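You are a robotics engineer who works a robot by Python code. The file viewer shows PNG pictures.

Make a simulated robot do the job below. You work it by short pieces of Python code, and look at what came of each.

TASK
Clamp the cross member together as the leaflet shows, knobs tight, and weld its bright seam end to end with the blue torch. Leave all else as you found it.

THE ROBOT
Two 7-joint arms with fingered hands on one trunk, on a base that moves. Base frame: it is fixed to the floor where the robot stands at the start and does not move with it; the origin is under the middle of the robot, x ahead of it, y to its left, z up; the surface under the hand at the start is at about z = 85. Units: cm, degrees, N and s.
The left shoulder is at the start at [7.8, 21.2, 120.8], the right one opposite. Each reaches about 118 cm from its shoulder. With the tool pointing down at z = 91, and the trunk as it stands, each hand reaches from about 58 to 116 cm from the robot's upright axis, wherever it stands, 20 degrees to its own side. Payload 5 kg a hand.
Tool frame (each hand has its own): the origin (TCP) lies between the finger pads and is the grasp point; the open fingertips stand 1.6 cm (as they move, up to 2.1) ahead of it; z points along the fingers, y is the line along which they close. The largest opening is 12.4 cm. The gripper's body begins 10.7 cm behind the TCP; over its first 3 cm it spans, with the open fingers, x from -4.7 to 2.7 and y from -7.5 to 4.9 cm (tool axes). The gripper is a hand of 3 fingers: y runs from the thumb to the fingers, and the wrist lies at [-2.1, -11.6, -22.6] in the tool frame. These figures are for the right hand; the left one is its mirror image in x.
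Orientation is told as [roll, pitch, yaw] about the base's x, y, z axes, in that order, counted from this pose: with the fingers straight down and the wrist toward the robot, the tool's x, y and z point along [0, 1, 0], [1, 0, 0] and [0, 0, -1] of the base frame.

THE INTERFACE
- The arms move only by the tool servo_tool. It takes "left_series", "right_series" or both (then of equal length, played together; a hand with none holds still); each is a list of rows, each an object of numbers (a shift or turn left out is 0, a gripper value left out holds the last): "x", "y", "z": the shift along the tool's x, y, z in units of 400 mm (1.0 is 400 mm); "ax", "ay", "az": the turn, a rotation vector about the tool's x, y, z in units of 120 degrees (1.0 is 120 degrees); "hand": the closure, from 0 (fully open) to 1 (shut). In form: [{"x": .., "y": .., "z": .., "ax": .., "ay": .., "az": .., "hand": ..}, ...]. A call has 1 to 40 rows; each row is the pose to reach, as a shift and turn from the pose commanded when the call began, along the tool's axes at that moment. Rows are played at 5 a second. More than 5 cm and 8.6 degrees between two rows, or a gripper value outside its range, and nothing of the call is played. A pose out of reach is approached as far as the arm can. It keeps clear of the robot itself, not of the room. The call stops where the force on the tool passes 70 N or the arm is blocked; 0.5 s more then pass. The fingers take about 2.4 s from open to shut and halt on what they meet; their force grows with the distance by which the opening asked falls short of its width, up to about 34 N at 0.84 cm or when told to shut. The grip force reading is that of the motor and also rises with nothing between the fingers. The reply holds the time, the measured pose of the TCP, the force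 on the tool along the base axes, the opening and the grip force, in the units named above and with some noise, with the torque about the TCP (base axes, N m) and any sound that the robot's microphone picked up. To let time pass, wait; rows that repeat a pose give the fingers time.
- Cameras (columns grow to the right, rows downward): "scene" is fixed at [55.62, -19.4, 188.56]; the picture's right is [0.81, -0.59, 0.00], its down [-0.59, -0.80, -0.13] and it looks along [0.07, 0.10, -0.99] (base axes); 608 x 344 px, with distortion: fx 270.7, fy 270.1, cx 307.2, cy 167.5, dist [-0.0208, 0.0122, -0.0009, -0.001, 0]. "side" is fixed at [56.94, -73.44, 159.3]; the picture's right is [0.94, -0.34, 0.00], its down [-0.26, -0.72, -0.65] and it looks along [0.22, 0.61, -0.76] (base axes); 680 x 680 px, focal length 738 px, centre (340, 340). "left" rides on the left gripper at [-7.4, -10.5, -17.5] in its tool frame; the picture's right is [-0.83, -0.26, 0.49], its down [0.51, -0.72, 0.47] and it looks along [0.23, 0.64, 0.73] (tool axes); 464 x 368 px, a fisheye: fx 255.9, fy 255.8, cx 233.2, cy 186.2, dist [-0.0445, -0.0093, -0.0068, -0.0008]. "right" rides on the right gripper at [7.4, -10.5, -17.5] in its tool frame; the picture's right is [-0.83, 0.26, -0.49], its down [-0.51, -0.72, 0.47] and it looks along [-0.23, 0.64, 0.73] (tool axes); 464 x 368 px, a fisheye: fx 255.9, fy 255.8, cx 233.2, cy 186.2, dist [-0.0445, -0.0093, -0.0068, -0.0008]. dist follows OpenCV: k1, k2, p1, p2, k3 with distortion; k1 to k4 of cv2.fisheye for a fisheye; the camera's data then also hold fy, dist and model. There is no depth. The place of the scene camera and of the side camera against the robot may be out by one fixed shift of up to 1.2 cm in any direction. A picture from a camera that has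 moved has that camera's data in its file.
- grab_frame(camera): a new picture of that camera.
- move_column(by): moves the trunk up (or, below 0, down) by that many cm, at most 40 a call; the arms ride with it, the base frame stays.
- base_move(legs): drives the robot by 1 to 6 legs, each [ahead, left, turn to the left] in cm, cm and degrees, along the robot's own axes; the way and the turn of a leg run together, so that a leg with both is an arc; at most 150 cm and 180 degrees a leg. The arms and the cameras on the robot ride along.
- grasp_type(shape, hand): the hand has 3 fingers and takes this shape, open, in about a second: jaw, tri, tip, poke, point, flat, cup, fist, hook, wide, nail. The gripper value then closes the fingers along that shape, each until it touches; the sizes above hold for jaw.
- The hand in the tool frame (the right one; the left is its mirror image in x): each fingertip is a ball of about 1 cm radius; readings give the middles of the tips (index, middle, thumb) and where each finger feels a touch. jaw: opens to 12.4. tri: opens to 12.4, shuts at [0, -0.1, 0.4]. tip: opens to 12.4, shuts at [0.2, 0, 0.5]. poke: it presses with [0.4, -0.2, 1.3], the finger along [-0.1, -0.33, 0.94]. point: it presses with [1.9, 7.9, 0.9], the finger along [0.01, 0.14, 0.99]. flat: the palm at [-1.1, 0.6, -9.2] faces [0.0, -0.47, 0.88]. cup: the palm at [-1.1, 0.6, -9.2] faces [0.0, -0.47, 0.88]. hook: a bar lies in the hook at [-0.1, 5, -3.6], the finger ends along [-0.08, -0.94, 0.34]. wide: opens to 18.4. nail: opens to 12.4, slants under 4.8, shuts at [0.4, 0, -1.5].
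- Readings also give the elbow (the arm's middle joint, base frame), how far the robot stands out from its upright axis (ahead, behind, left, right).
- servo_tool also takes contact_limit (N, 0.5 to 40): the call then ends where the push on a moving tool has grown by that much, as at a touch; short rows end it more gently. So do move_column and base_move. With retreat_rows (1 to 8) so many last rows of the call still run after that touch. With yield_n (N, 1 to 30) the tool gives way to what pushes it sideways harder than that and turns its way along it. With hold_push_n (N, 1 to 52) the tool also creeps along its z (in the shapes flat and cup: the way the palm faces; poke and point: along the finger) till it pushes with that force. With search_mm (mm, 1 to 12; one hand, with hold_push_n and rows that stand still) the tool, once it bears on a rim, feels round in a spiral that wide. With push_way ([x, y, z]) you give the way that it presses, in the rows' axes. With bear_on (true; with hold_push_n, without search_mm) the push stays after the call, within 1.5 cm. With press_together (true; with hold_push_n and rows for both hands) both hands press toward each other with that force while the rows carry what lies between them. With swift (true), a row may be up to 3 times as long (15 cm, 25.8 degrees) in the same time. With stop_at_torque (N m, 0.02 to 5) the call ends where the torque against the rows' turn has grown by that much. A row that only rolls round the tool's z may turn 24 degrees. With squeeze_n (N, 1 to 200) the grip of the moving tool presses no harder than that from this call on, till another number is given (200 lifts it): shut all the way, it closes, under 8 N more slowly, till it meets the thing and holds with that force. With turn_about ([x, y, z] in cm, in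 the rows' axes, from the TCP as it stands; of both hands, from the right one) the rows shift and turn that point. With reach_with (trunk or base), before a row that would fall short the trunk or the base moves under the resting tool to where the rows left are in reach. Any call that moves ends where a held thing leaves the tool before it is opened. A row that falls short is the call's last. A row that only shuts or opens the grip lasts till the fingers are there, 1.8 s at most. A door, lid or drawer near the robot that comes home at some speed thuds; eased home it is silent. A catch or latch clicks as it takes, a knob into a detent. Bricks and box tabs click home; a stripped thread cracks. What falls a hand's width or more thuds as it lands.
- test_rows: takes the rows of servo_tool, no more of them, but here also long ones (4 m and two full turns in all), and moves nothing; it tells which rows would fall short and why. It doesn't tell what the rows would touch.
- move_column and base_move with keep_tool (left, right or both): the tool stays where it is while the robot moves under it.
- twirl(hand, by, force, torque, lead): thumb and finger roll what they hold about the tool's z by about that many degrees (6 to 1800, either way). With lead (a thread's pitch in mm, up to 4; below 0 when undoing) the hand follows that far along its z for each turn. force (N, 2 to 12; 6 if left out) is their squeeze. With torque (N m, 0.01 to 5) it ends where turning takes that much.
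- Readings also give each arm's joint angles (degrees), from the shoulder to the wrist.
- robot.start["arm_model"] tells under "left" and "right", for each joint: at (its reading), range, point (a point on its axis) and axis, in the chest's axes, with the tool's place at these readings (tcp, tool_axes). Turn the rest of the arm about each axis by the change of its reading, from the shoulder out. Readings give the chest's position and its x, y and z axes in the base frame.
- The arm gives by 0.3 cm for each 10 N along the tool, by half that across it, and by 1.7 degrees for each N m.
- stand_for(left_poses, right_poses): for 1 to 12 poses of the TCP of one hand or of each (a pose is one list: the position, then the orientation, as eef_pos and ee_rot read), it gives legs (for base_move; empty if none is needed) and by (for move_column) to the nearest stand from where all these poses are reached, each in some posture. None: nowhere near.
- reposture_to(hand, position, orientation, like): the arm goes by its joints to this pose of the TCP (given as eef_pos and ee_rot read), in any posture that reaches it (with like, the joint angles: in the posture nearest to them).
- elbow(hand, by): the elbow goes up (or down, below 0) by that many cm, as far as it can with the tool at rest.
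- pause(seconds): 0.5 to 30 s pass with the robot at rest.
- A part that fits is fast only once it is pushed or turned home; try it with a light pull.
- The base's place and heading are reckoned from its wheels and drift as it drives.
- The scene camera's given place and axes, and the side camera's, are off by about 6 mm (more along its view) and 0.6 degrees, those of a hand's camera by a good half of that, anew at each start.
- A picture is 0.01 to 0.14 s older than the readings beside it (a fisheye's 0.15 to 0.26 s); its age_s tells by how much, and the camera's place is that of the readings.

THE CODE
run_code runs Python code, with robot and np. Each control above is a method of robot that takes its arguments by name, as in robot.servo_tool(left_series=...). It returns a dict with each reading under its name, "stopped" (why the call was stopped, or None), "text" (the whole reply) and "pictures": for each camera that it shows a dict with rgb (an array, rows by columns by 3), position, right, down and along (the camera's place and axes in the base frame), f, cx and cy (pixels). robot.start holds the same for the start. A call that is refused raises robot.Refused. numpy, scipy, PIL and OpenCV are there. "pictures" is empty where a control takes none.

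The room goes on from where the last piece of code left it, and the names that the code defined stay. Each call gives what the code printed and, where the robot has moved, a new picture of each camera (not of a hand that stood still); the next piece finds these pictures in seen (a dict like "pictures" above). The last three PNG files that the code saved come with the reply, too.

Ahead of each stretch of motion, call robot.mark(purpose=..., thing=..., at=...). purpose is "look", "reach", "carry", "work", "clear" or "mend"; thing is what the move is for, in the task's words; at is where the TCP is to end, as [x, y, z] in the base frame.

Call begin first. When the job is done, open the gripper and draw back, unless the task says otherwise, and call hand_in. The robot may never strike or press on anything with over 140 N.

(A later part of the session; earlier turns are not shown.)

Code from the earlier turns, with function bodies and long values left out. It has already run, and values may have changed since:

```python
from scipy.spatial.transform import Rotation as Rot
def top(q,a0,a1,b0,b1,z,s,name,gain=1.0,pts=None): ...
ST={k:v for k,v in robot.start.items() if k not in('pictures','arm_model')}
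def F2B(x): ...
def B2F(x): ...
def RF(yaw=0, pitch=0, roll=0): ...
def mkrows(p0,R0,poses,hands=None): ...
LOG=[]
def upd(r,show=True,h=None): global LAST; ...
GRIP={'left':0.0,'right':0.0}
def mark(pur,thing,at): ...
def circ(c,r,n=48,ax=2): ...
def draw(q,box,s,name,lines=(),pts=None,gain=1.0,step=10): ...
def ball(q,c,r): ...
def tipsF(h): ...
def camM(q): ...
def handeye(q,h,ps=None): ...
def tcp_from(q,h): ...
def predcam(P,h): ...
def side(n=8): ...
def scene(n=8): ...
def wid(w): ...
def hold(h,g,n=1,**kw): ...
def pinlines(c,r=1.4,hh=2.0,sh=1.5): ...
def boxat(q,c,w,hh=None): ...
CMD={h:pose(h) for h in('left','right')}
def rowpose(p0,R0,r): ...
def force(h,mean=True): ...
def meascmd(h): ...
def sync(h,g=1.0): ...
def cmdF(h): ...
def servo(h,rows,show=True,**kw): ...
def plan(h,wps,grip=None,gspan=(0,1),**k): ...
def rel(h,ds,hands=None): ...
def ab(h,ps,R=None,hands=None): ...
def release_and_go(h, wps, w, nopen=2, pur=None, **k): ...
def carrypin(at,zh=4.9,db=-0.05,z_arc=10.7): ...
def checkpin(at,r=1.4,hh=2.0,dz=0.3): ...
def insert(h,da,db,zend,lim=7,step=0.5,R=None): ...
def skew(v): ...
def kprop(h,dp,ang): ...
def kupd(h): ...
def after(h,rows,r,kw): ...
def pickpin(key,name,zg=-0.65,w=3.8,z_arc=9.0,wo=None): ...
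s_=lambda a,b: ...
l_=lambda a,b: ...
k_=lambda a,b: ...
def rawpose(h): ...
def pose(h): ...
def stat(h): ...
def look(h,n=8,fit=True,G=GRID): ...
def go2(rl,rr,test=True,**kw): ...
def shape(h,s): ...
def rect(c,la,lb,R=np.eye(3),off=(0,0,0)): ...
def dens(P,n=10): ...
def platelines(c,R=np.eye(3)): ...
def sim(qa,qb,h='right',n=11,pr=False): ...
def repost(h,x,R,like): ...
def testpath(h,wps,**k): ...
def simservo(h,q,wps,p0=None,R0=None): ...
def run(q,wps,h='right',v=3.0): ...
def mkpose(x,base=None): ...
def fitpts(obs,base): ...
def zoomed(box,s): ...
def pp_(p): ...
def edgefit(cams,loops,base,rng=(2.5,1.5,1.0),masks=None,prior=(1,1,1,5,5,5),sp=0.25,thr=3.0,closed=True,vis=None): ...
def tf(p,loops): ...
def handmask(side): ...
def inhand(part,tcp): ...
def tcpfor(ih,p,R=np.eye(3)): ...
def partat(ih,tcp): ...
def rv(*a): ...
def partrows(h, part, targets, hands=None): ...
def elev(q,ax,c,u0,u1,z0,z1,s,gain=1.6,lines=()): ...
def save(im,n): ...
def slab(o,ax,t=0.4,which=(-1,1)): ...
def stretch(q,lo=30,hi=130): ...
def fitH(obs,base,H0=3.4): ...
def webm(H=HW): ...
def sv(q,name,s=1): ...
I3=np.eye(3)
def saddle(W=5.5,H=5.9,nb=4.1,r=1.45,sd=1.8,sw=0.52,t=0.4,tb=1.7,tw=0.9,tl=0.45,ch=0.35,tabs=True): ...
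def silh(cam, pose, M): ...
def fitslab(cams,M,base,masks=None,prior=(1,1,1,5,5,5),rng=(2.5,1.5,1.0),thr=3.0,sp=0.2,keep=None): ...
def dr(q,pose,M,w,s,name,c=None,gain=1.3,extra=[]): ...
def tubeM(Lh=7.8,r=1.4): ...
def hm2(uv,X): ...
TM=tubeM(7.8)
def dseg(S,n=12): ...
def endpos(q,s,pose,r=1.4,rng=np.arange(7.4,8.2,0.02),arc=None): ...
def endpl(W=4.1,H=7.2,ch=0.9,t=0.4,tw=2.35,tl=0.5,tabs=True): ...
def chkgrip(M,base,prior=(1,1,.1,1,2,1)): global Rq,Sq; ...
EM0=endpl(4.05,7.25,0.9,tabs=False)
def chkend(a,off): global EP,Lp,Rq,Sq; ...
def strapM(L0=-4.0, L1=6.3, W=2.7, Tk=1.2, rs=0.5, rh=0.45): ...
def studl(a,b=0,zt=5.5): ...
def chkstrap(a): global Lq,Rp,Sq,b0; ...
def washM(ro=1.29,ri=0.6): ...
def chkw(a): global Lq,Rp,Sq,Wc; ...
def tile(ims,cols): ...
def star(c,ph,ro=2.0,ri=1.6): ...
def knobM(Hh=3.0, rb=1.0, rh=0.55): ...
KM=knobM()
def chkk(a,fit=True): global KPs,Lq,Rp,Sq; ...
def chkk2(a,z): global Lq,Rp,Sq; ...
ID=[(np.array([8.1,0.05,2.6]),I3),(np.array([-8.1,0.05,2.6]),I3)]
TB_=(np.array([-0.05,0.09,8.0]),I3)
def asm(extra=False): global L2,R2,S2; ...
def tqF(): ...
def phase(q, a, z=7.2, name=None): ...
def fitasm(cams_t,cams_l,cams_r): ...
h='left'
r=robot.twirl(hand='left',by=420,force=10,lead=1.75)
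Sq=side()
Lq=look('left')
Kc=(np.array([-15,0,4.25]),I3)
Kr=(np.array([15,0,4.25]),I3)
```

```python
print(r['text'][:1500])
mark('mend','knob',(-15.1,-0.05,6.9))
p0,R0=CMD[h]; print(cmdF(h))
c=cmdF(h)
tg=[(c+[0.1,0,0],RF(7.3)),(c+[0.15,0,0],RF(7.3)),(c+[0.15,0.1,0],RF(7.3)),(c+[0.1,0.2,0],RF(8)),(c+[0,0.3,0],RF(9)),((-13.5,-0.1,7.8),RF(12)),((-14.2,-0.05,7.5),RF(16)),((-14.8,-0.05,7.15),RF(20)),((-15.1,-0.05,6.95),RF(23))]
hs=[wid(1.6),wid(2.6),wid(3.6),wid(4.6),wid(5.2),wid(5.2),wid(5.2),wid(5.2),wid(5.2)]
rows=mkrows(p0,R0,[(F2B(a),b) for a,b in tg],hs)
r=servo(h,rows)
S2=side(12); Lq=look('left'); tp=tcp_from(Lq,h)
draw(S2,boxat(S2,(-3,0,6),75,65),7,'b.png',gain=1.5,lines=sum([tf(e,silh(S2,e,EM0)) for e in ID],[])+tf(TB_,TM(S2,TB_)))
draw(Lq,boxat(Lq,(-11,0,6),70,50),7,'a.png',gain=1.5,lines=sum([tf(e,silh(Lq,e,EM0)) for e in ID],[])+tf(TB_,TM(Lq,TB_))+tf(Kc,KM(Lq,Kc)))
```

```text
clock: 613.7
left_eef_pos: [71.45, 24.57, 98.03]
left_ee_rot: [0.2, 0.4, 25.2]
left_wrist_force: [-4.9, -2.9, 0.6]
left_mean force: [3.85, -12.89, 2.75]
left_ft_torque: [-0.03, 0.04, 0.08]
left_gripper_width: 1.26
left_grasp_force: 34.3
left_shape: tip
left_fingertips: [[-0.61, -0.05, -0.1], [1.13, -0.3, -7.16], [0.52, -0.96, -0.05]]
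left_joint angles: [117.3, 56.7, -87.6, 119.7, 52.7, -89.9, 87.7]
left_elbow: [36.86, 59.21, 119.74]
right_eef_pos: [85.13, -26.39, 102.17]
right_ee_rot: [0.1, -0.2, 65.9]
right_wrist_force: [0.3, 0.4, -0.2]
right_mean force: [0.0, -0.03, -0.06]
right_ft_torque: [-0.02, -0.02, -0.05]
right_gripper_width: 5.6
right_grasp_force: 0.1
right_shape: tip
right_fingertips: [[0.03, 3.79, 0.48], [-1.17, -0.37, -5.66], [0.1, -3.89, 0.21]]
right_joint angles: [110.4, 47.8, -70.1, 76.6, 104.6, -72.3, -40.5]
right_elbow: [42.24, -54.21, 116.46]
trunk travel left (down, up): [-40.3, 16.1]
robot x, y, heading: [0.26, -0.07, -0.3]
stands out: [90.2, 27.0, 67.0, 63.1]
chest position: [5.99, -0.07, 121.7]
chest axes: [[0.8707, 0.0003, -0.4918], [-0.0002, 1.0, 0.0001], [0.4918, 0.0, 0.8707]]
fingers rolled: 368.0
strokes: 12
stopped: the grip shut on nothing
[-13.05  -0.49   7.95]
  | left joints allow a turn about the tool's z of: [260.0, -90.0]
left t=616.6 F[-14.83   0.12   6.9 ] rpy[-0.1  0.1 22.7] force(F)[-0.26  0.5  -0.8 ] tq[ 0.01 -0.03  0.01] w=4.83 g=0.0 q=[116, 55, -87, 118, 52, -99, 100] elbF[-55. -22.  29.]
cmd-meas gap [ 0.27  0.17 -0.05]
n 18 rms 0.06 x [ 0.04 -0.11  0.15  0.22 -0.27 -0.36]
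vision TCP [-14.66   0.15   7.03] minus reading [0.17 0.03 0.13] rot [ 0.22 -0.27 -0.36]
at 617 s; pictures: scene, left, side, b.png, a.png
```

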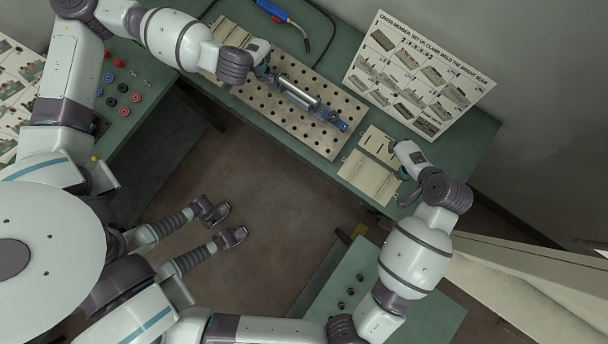

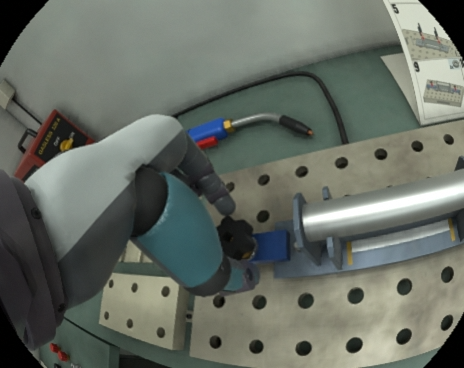

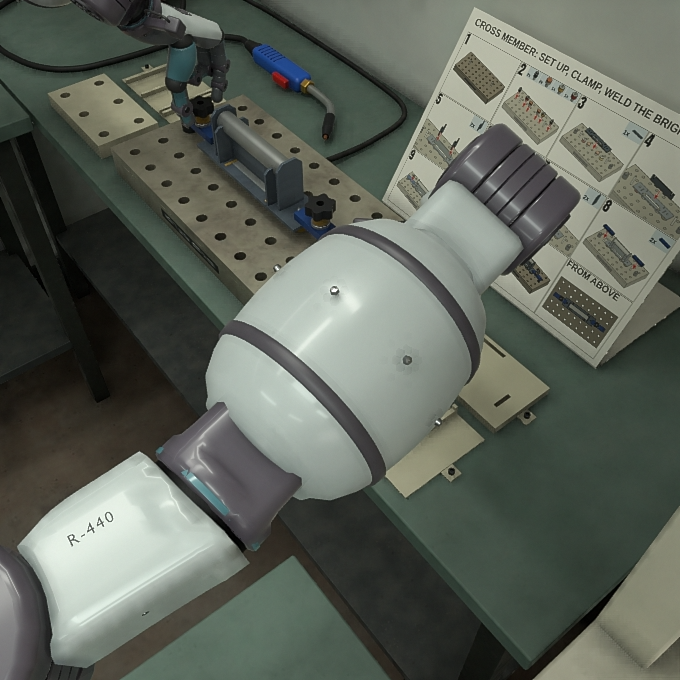

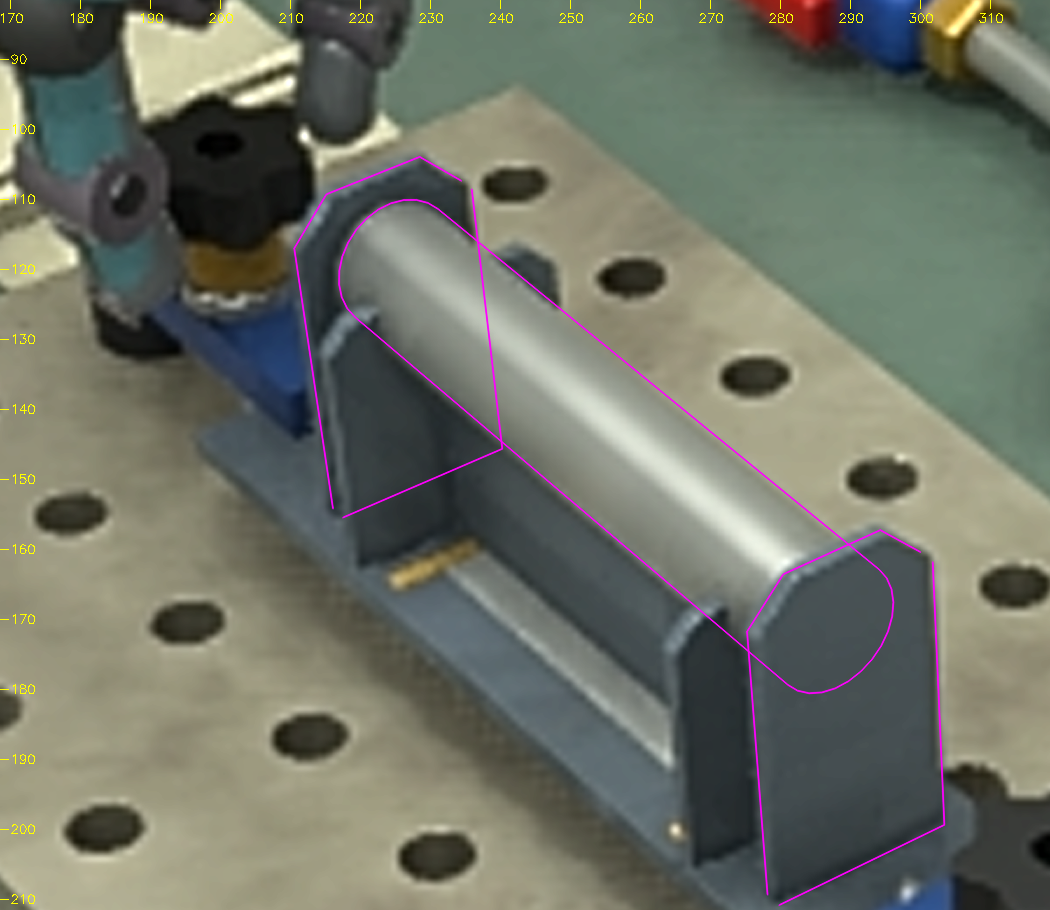

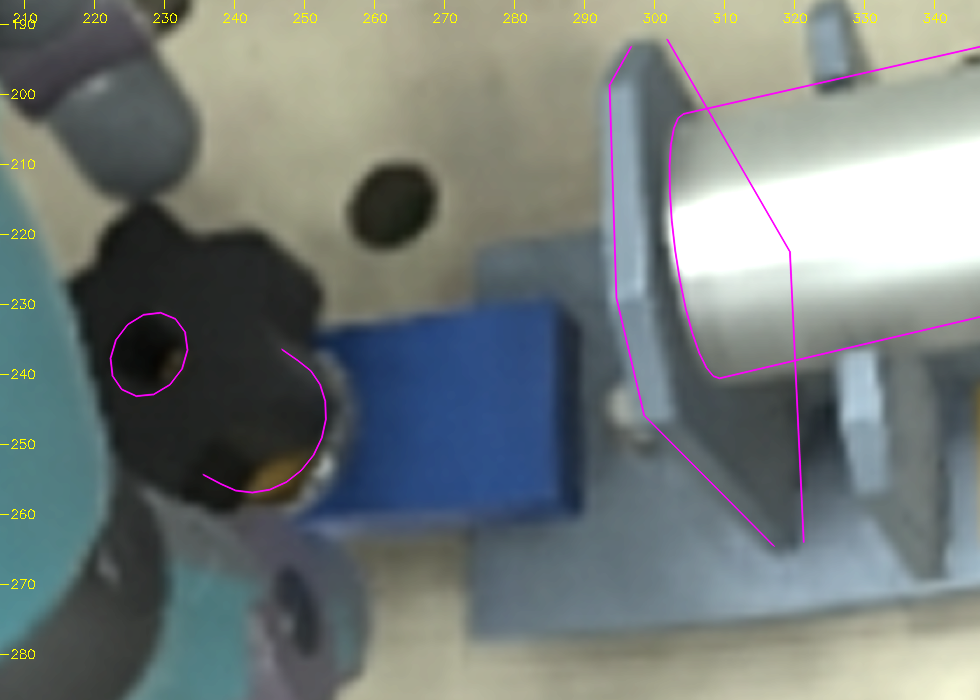

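```python
Rf=tp[1]; d=np.array([-15,0,0])-Rf@np.array([-0.1,0.05,0])-tp[0]; d[2]=6.95-tp[0][2]; print(d)
mark('work','knob',(-15.1,-0.05,6.95))
rows=rel(h,[d*0.6,d,d,d],[wid(4.9),wid(4.7),wid(4.5),wid(4.4)])
r=servo(h,rows)
Lq=look('left'); tp=tcp_from(Lq,h); print(tp[1].T@(np.array([-15,0,7.3])-tp[0]))
```

```text
[-0.41 -0.24 -0.08]
  | left_mean force: [-0.18, -0.11, 0.21] | right_mean force: [0.03, -0.03, 0.26] | left joints allow a turn about the tool's z of: [260.0, -90.0]
left t=618.6 F[-15.24  -0.11   6.99] rpy[ 0.   0.1 22.7] force(F)[ 0.05 -0.21  0.21] tq[-0.02 -0.    0.01] w=4.31 g=0.0 q=[116, 56, -88, 119, 52, -98, 101] elbF[-56. -22.  29.]
n 20 rms 0.08 x [ 0.1  -0.03 -0.07  0.02  0.06 -0.1 ]
vision TCP [-15.16  -0.11   6.93] minus reading [ 0.09 -0.   -0.06] rot [ 0.02  0.06 -0.1 ]
[-0.19  0.04 -0.37]
at 619 s; pictures: scene, left, side
```

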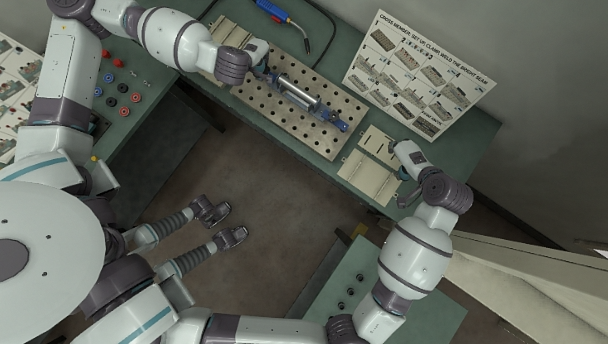

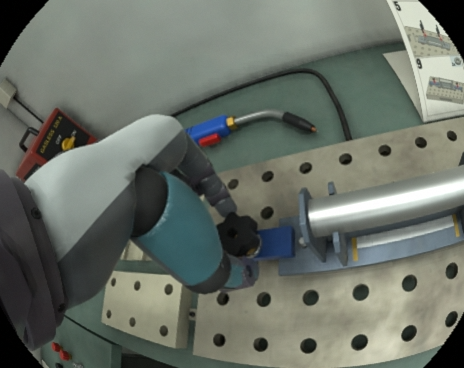

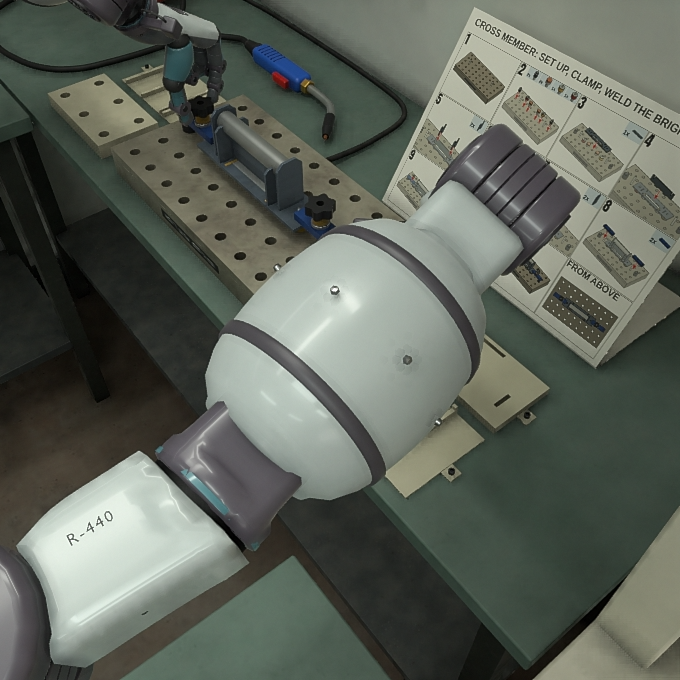

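```python
A0=look('left',12); phase(A0,-15,7.28,'a.png')
r=servo(h,[{'hand':1.0},{'hand':1.0}],squeeze_n=34)
print(force(h),tqF())
rows=[{'az':k*3/120,'x':0.0} for k in range(1,11)]
r=servo(h,rows,stop_at_torque=0.6)
print(force(h),tqF(),ST['left_touch'],ST['left_fingertips'])
A1=look('left',12); phase(A1,-15,7.28,'b.png')
```

```text
n 20 rms 0.08 x [ 0.09 -0.03 -0.07  0.02  0.05 -0.09]
vision TCP [-15.16  -0.11   6.93] minus reading [ 0.09 -0.   -0.06] rot [ 0.02  0.05 -0.09]
  | left_mean force: [0.03, -0.09, -0.08] | left_touch: [[-0.06, 1.99, 0.5], -, [-0.17, -1.95, 0.29]] | right_mean force: [0.19, 0.05, 0.12] | left joints allow a turn about the tool's z of: [260.0, -90.0]
left t=620.1 F[-15.27  -0.18   6.88] rpy[ 0.   0.1 22.6] force(F)[ 0.09  0.   -0.08] tq[-0.01 -0.01 -0.04] w=3.04 g=34.1 q=[116, 56, -88, 119, 52, -98, 100] elbF[-56. -22.  29.]
[ 0.03 -0.09 -0.08] [-0.01 -0.01 -0.04]
  | left_touch: [[-0.36, 2.07, 0.5], -, [-0.31, -1.79, 0.26]] | left joints allow a turn about the tool's z of: [230.0, -120.0]
left t=623.7 F[-15.54   0.06   6.94] rpy[ 0.   0.2 -6.4] force(F)[-3.48  0.6  -0.7 ] tq[0.09 0.05 0.5 ] w=3.04 g=33.9 q=[116, 63, -88, 121, 53, -78, 73] elbF[-60. -26.  30.]
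cmd-meas gap [-0.22  0.19  0.06]
[-0.5  3.5 -0.7] [0.09 0.05 0.5 ] [[-0.36, 2.07, 0.5], None, [-0.31, -1.79, 0.26]] [[-0.38, 2.65, 0.54], [1.18, -0.33, -7.09], [-0.33, -2.54, 0.31]]
n 17 rms 0.07 x [ 0.31 -0.21 -0.17  0.51  0.15  0.95]
vision TCP [-15.46  -0.09   6.89] minus reading [ 0.08 -0.15 -0.05] rot [0.51 0.15 0.95]
at 624 s; pictures: scene, left, side, a.png, b.png
```

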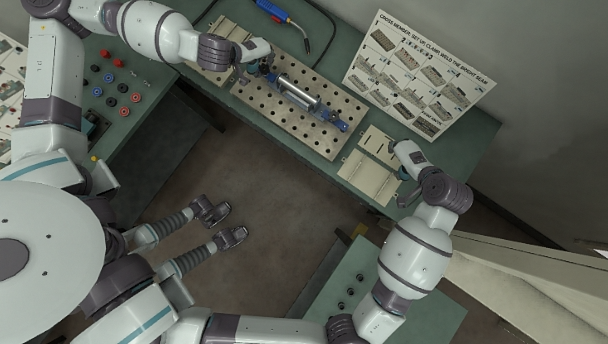

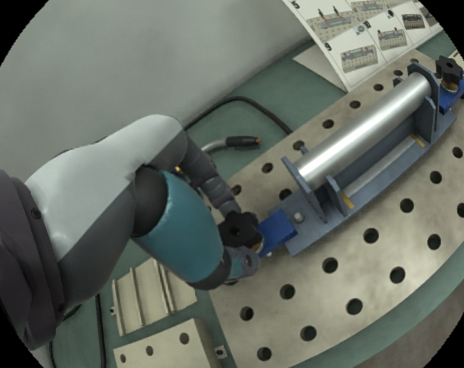

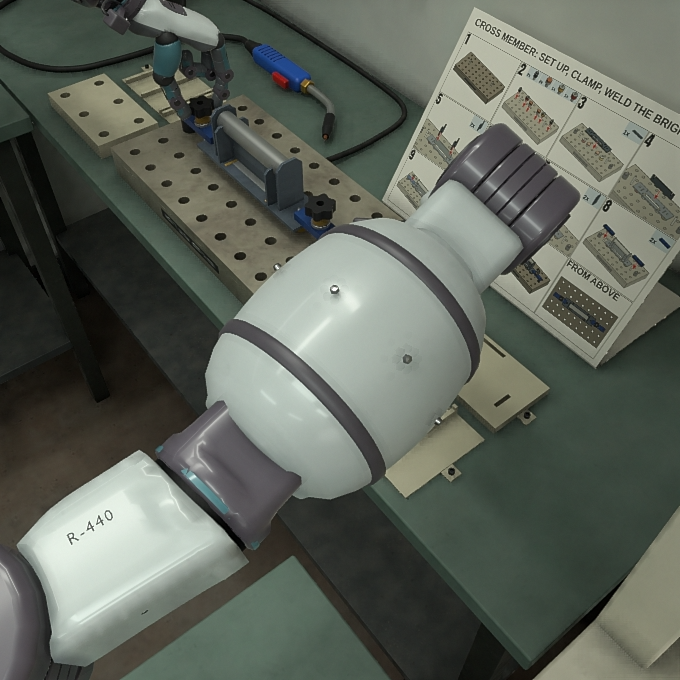

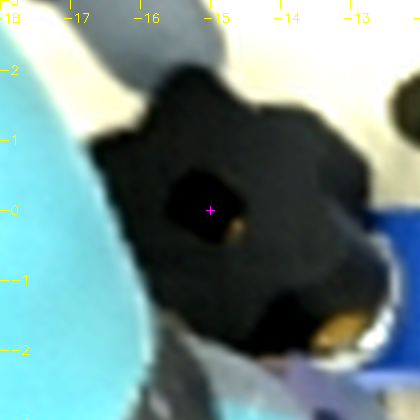

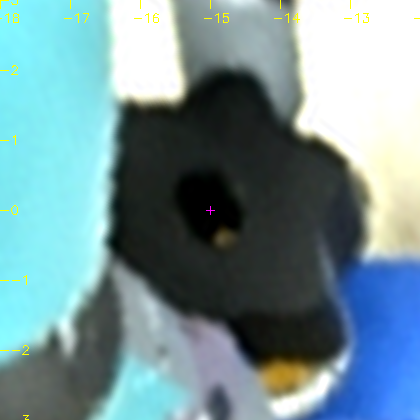

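```python
p0,R0=CMD[h]; c=cmdF(h); print(c)
y0=-7.3
tg=[(c+np.array([0.35,0,0])*min(1,k/3),R0@Rot.from_rotvec([0,0,np.radians(3*k)]).as_matrix()) for k in range(1,7)]
rows=mkrows(p0,R0,[(F2B(a),b) for a,b in tg],None)
r=servo(h,rows,stop_at_torque=0.2)
print(force(h),tqF(),ST['left_touch'],ST['left_fingertips'])
A2=look('left',12); phase(A2,-15,7.28,'b.png')
```

```text
[-15.32  -0.09   6.92]
  | left_touch: [[-0.42, 2.12, 0.51], -, [-0.16, -1.84, 0.37]] | left joints allow a turn about the tool's z of: [210.0, -120.0]
left t=625.2 F[-15.27  -0.02   6.83] rpy[  0.2  -0.3 -23.8] force(F)[-5.99  1.62 -0.4 ] tq[0.07 0.03 0.63] w=3.04 g=33.9 q=[115, 66, -86, 119, 59, -66, 54] elbF[-62. -27.  29.]
[-0.3  6.2 -0.4] [0.07 0.03 0.63] [[-0.42, 2.12, 0.51], None, [-0.16, -1.84, 0.37]] [[-0.31, 2.65, 0.53], [1.18, -0.33, -7.09], [-0.33, -2.54, 0.31]]
n 21 rms 0.06 x [ 0.54  0.15  0.12 -0.2  -0.15  2.45]
vision TCP [-15.23  -0.04   6.9 ] minus reading [ 0.03 -0.02  0.07] rot [-0.2  -0.15  2.45]
at 625 s; pictures: scene, left, side, b.png
```

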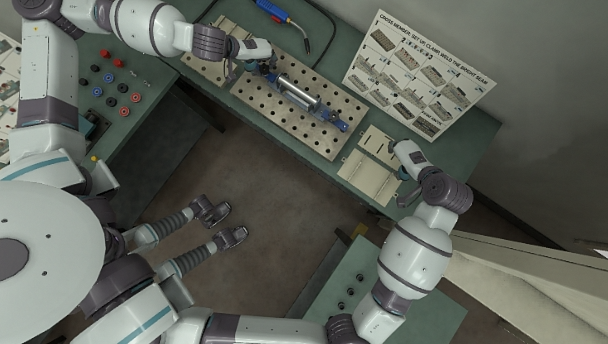

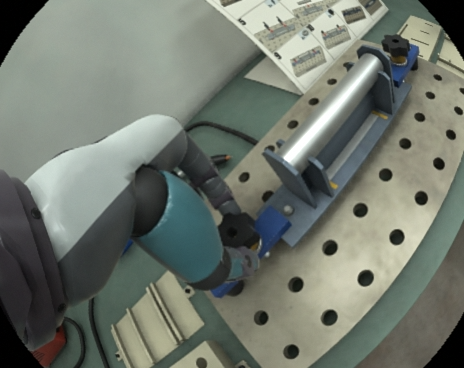

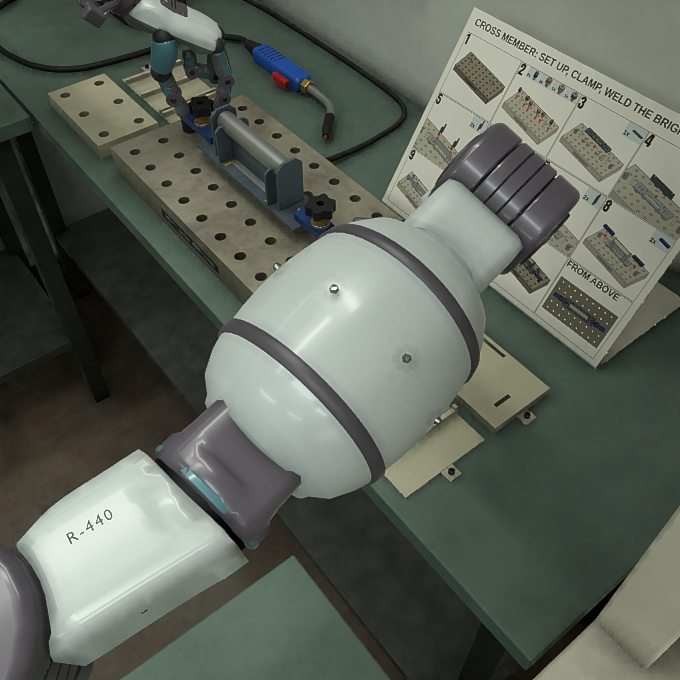

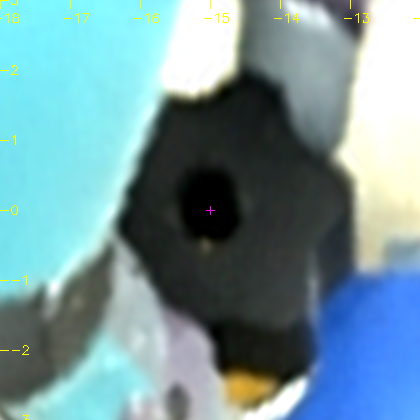

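```python
p0,R0=CMD[h]; c=cmdF(h); print(c)
tg=[(c+np.array([0.05,0,0])*min(1,k/3),R0@Rot.from_rotvec([0,0,np.radians(3*k)]).as_matrix()) for k in range(1,7)]
rows=mkrows(p0,R0,[(F2B(a),b) for a,b in tg],None)
r=servo(h,rows,stop_at_torque=0.25)
print(force(h),tqF(),ST['left_touch'],ST['left_fingertips'])
A3=look('left',12); phase(A3,-15,7.28,'b.png')
S3=side(12); top(stretch(S3,15,90),-18,-12,-3,3,7.28,70,'c.png',pts=[(-15,0,7.28)])
```

```text
[-15.01  -0.08   6.9 ]
  | left_touch: [[-0.15, 1.77, 0.43], -, [0.32, -1.91, 0.23]] | left joints allow a turn about the tool's z of: [190.0, -140.0]
left t=626.8 F[-14.63  -0.42   6.88] rpy[  0.   -0.2 -42.5] force(F)[ 6.23 -6.74  0.  ] tq[ 0.   -0.05  0.24] w=2.89 g=33.9 q=[116, 68, -88, 116, 71, -56, 29] elbF[-63. -28.  30.]
cmd-meas gap [ 0.23 -0.24 -0.02]
[-4.5 -8.   0. ] [ 0.   -0.05  0.24] [[-0.15, 1.77, 0.43], None, [0.32, -1.91, 0.23]] [[-0.35, 2.39, 0.47], [1.18, -0.33, -7.09], [0.11, -2.64, 0.32]]
n 20 rms 0.06 x [-0.03 -0.06 -0.02  0.2   0.04  0.07]
vision TCP [-14.68  -0.41   6.91] minus reading [-0.05  0.    0.03] rot [0.2  0.04 0.07]
at 627 s; pictures: scene, left, side, b.png, c.png
```

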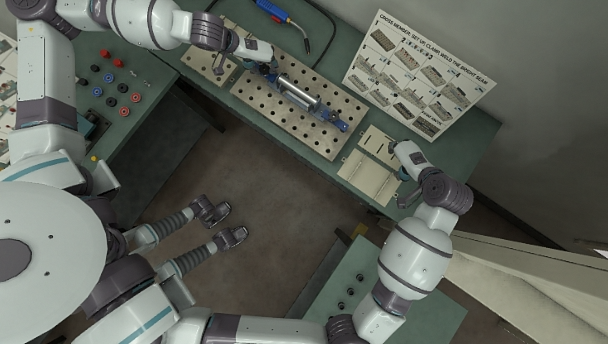

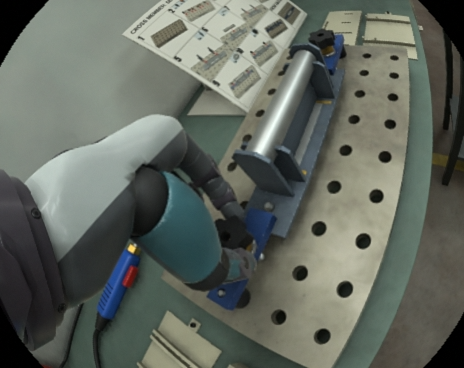

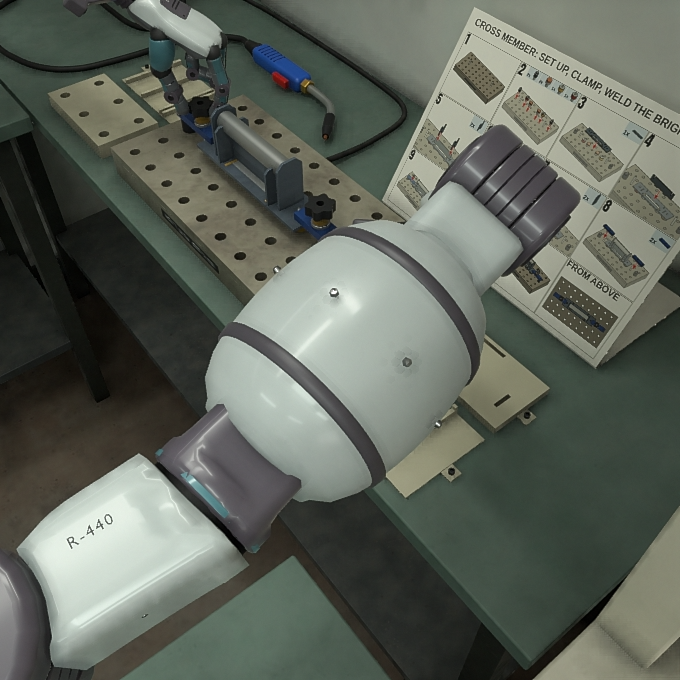

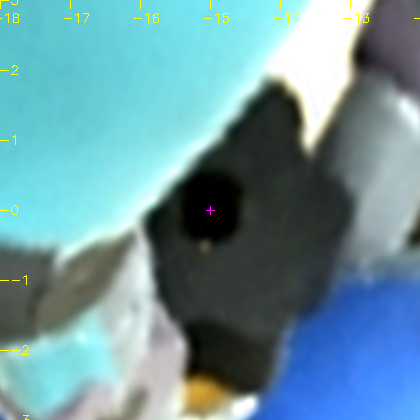

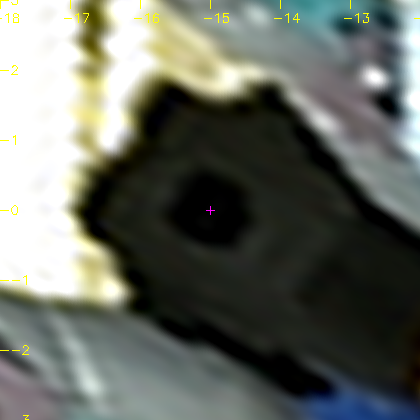

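```python
mark('reach','knob',(-15,0,6.95))
p0,R0=CMD[h]; c=cmdF(h); print(c)
tg=[(c,R0),(c,R0),(c+[-0.05,0.05,0.2],R0@Rot.from_rotvec([0,0,np.radians(-2)]).as_matrix())]
ys=np.linspace(-35,28,9)
for i,y in enumerate(ys):
    u=(i+1)/9; tg.append((c*(1-u)+u*np.array([-15,0,c[2]])+[0,0,min(2.2,0.2+0.6*(i+1))],RF(y)))
hs=[wid(4.2),wid(5.2),wid(6)]+[wid(min(9,6.6+0.5*i)) for i in range(9)]
rows=mkrows(p0,R0,[(F2B(a),b) for a,b in tg],hs)
r=servo(h,rows)
shape(h,'tri')
Lq=look('left'); tp=tcp_from(Lq,h); print(tp[1].T@(np.array([-15,0,7.3])-tp[0]))
phase(Lq,-15,7.28,'b.png')
```

```text
[-14.93  -0.1    6.9 ]
  | left joints allow a turn about the tool's z of: [260.0, -70.0]
left t=632.3 F[-15.09   0.09   9.24] rpy[ 0.  -0.2 27.9] force(F)[ 0.1  -0.03 -0.5 ] tq[-0.01  0.    0.01] w=8.91 g=0.1 q=[118, 54, -87, 118, 54, -103, 104] elbF[-55. -21.  30.]
left t=633.2 F[-15.09   0.09   9.22] rpy[ 0.  -0.1 27.9] force(F)[0.19 0.25 0.6 ] tq[ 0.    0.01 -0.02] w=11.7 g=0.0 q=[118, 54, -87, 118, 54, -103, 104] elbF[-55. -21.  30.]
[[-1.1, 6.74, 0.43], [1.3, 6.69, 0.58], [0.03, -7.31, 0.22]]
n 18 rms 0.05 x [ 0.1  -0.03 -0.17  0.04  0.01  0.02]
vision TCP [-15.     0.07   9.05] minus reading [ 0.1  -0.02 -0.17] rot [0.04 0.01 0.02]
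[ 0.03 -0.06  1.75]
at 633 s; pictures: scene, left, side, b.png
```

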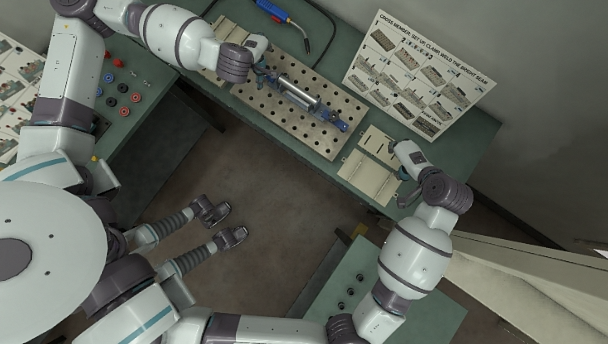

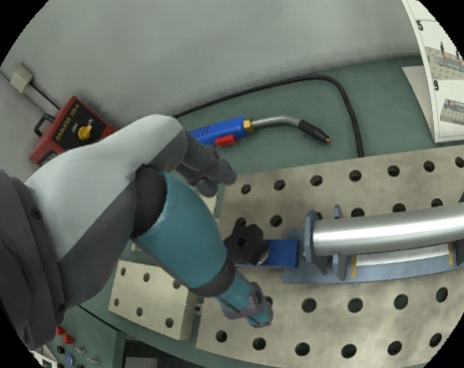

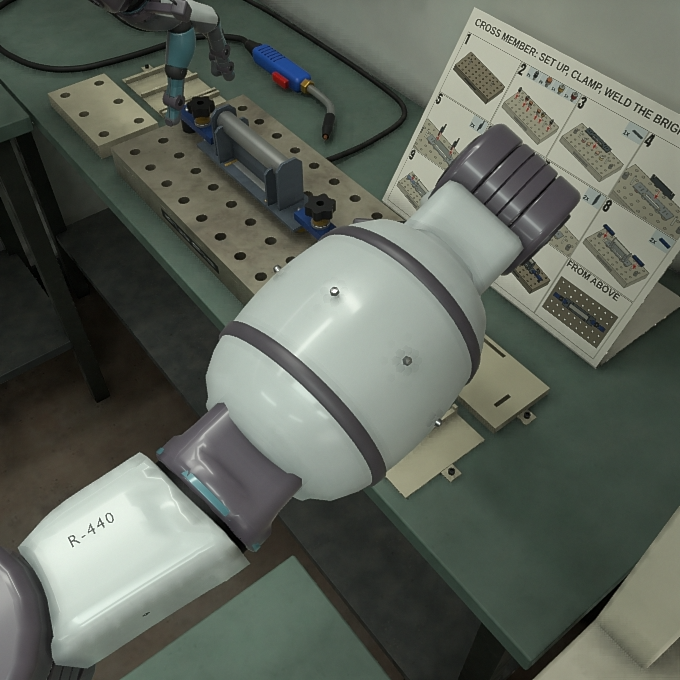

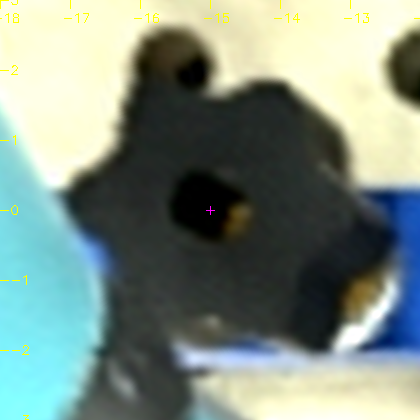

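```python
d=np.array([-15,0,0])-tp[1]@np.array([0.04,0.08,0])-tp[0]; d[2]=6.95-tp[0][2]; print(d)
n=8
rows=rel(h,[d*min(1,(k+1)/5) for k in range(n)],[wid(w) for w in np.linspace(10.8,4.4,n)])
r=servo(h,rows)
Lq=look('left'); tp=tcp_from(Lq,h); e=tp[1].T@(np.array([-15,0,7.3])-tp[0]); print(e,ST['left_fingertips'])
```

```text
[ 0.07 -0.12 -2.1 ]
  | left_mean force: [-0.21, -0.19, -0.03] | right_mean force: [0.05, 0.0, -0.09] | left joints allow a turn about the tool's z of: [260.0, -70.0]
left t=636.6 F[-14.82  -0.19   7.01] rpy[ 0.  -0.2 27.9] force(F)[ 0.12 -0.26 -0.03] tq[-0.01 -0.02  0.02] w=4.21 g=0.0 q=[116, 54, -88, 118, 53, -102, 106] elbF[-55. -22.  29.]
n 17 rms 0.07 x [-0.02  0.05 -0.05 -0.07 -0.11  0.03]
vision TCP [-14.81  -0.17   6.93] minus reading [ 0.01  0.02 -0.08] rot [-0.07 -0.11  0.03]
[ 0.09  0.24 -0.37] [[-1.24, 3.06, 0.5], [1.27, 3.05, 0.56], [-0.02, -3.18, 0.35]]
at 637 s; pictures: scene, left, side
```

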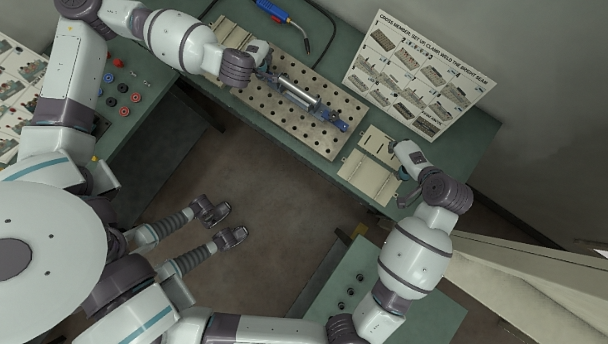

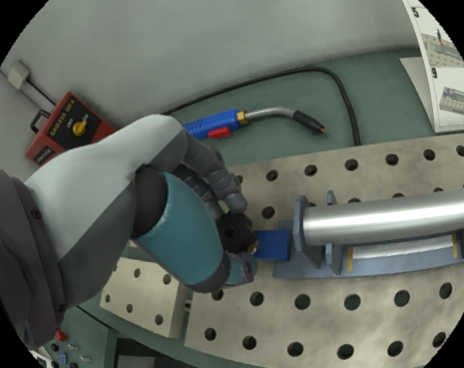

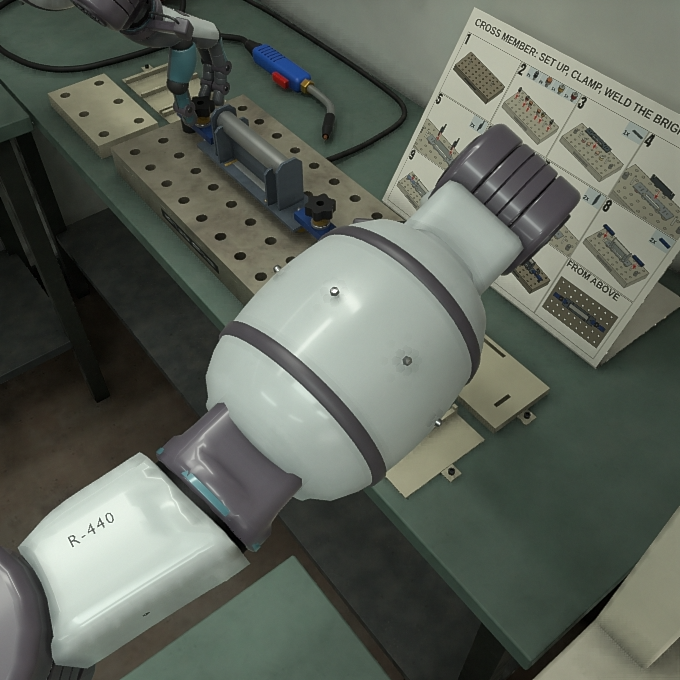

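```python
mark('work','knob',(-14.9,-0.1,6.95))
dd=tp[1]@np.array([0.05,0.1,0])
r=servo(h,rel(h,[dd,dd],[1.0,1.0]),squeeze_n=200)
print(force(h),tqF(),ST['left_touch'],ST['left_fingertips'])
rows=[{'az':k*3/120} for k in range(1,11)]
r=servo(h,rows,stop_at_torque=1.0)
print(force(h),tqF(),ST['left_touch'],ST['left_fingertips'])
A1=look('left',12); phase(A1,-15,7.28,'b.png')
S3=side(12); top(stretch(S3,15,90),-18,-12,-3,3,7.28,70,'c.png',pts=[(-15,0,7.28)])
```

```text
| left_touch: [[-1.01, 1.83, 0.57], [0.98, 1.74, 0.53], [-0.1, -2.08, 0.37]] | left joints allow a turn about the tool's z of: [260.0, -70.0]
left t=637.5 F[-15.06  -0.1    6.97] rpy[ 0.  -0.2 27.9] force(F)[ 0.16 -0.47 -0.4 ] tq[ 0.02 -0.02  0.  ] w=3.2 g=33.9 q=[116, 54, -88, 118, 52, -102, 105] elbF[-55. -21.  29.]
[-0.4 -0.3 -0.4] [ 0.02 -0.02  0.  ] [[-1.01, 1.83, 0.57], [0.98, 1.74, 0.53], [-0.1, -2.08, 0.37]] [[-1.19, 2.47, 0.51], [1.3, 2.59, 0.52], [-0.02, -2.78, 0.36]]
  | left_touch: [[-1.0, 2.02, 0.5], [0.99, 1.73, 0.28], [-0.36, -1.78, 0.37]] | left joints allow a turn about the tool's z of: [230.0, -100.0]
left t=640.7 F[-15.37  -0.2    6.88] rpy[-0.1  0.1 -0.6] force(F)[-8.08 -4.85  0.5 ] tq[-0.02 -0.02  0.79] w=2.8 g=33.7 q=[116, 62, -88, 121, 52, -82, 79] elbF[-60. -25.  29.]
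[-7.1  6.2  0.5] [-0.02 -0.02  0.79] [[-1.0, 2.02, 0.5], [0.99, 1.73, 0.28], [-0.36, -1.78, 0.37]] [[-1.3, 2.57, 0.45], [1.42, 2.14, 0.25], [-0.53, -2.54, 0.36]]
n 18 rms 0.06 x [ 0.13  0.05 -0.01  0.05 -0.06  0.36]
vision TCP [-15.29  -0.18   6.88] minus reading [ 0.08  0.02 -0.  ] rot [ 0.05 -0.06  0.36]
at 641 s; pictures: scene, left, side, b.png, c.png
```

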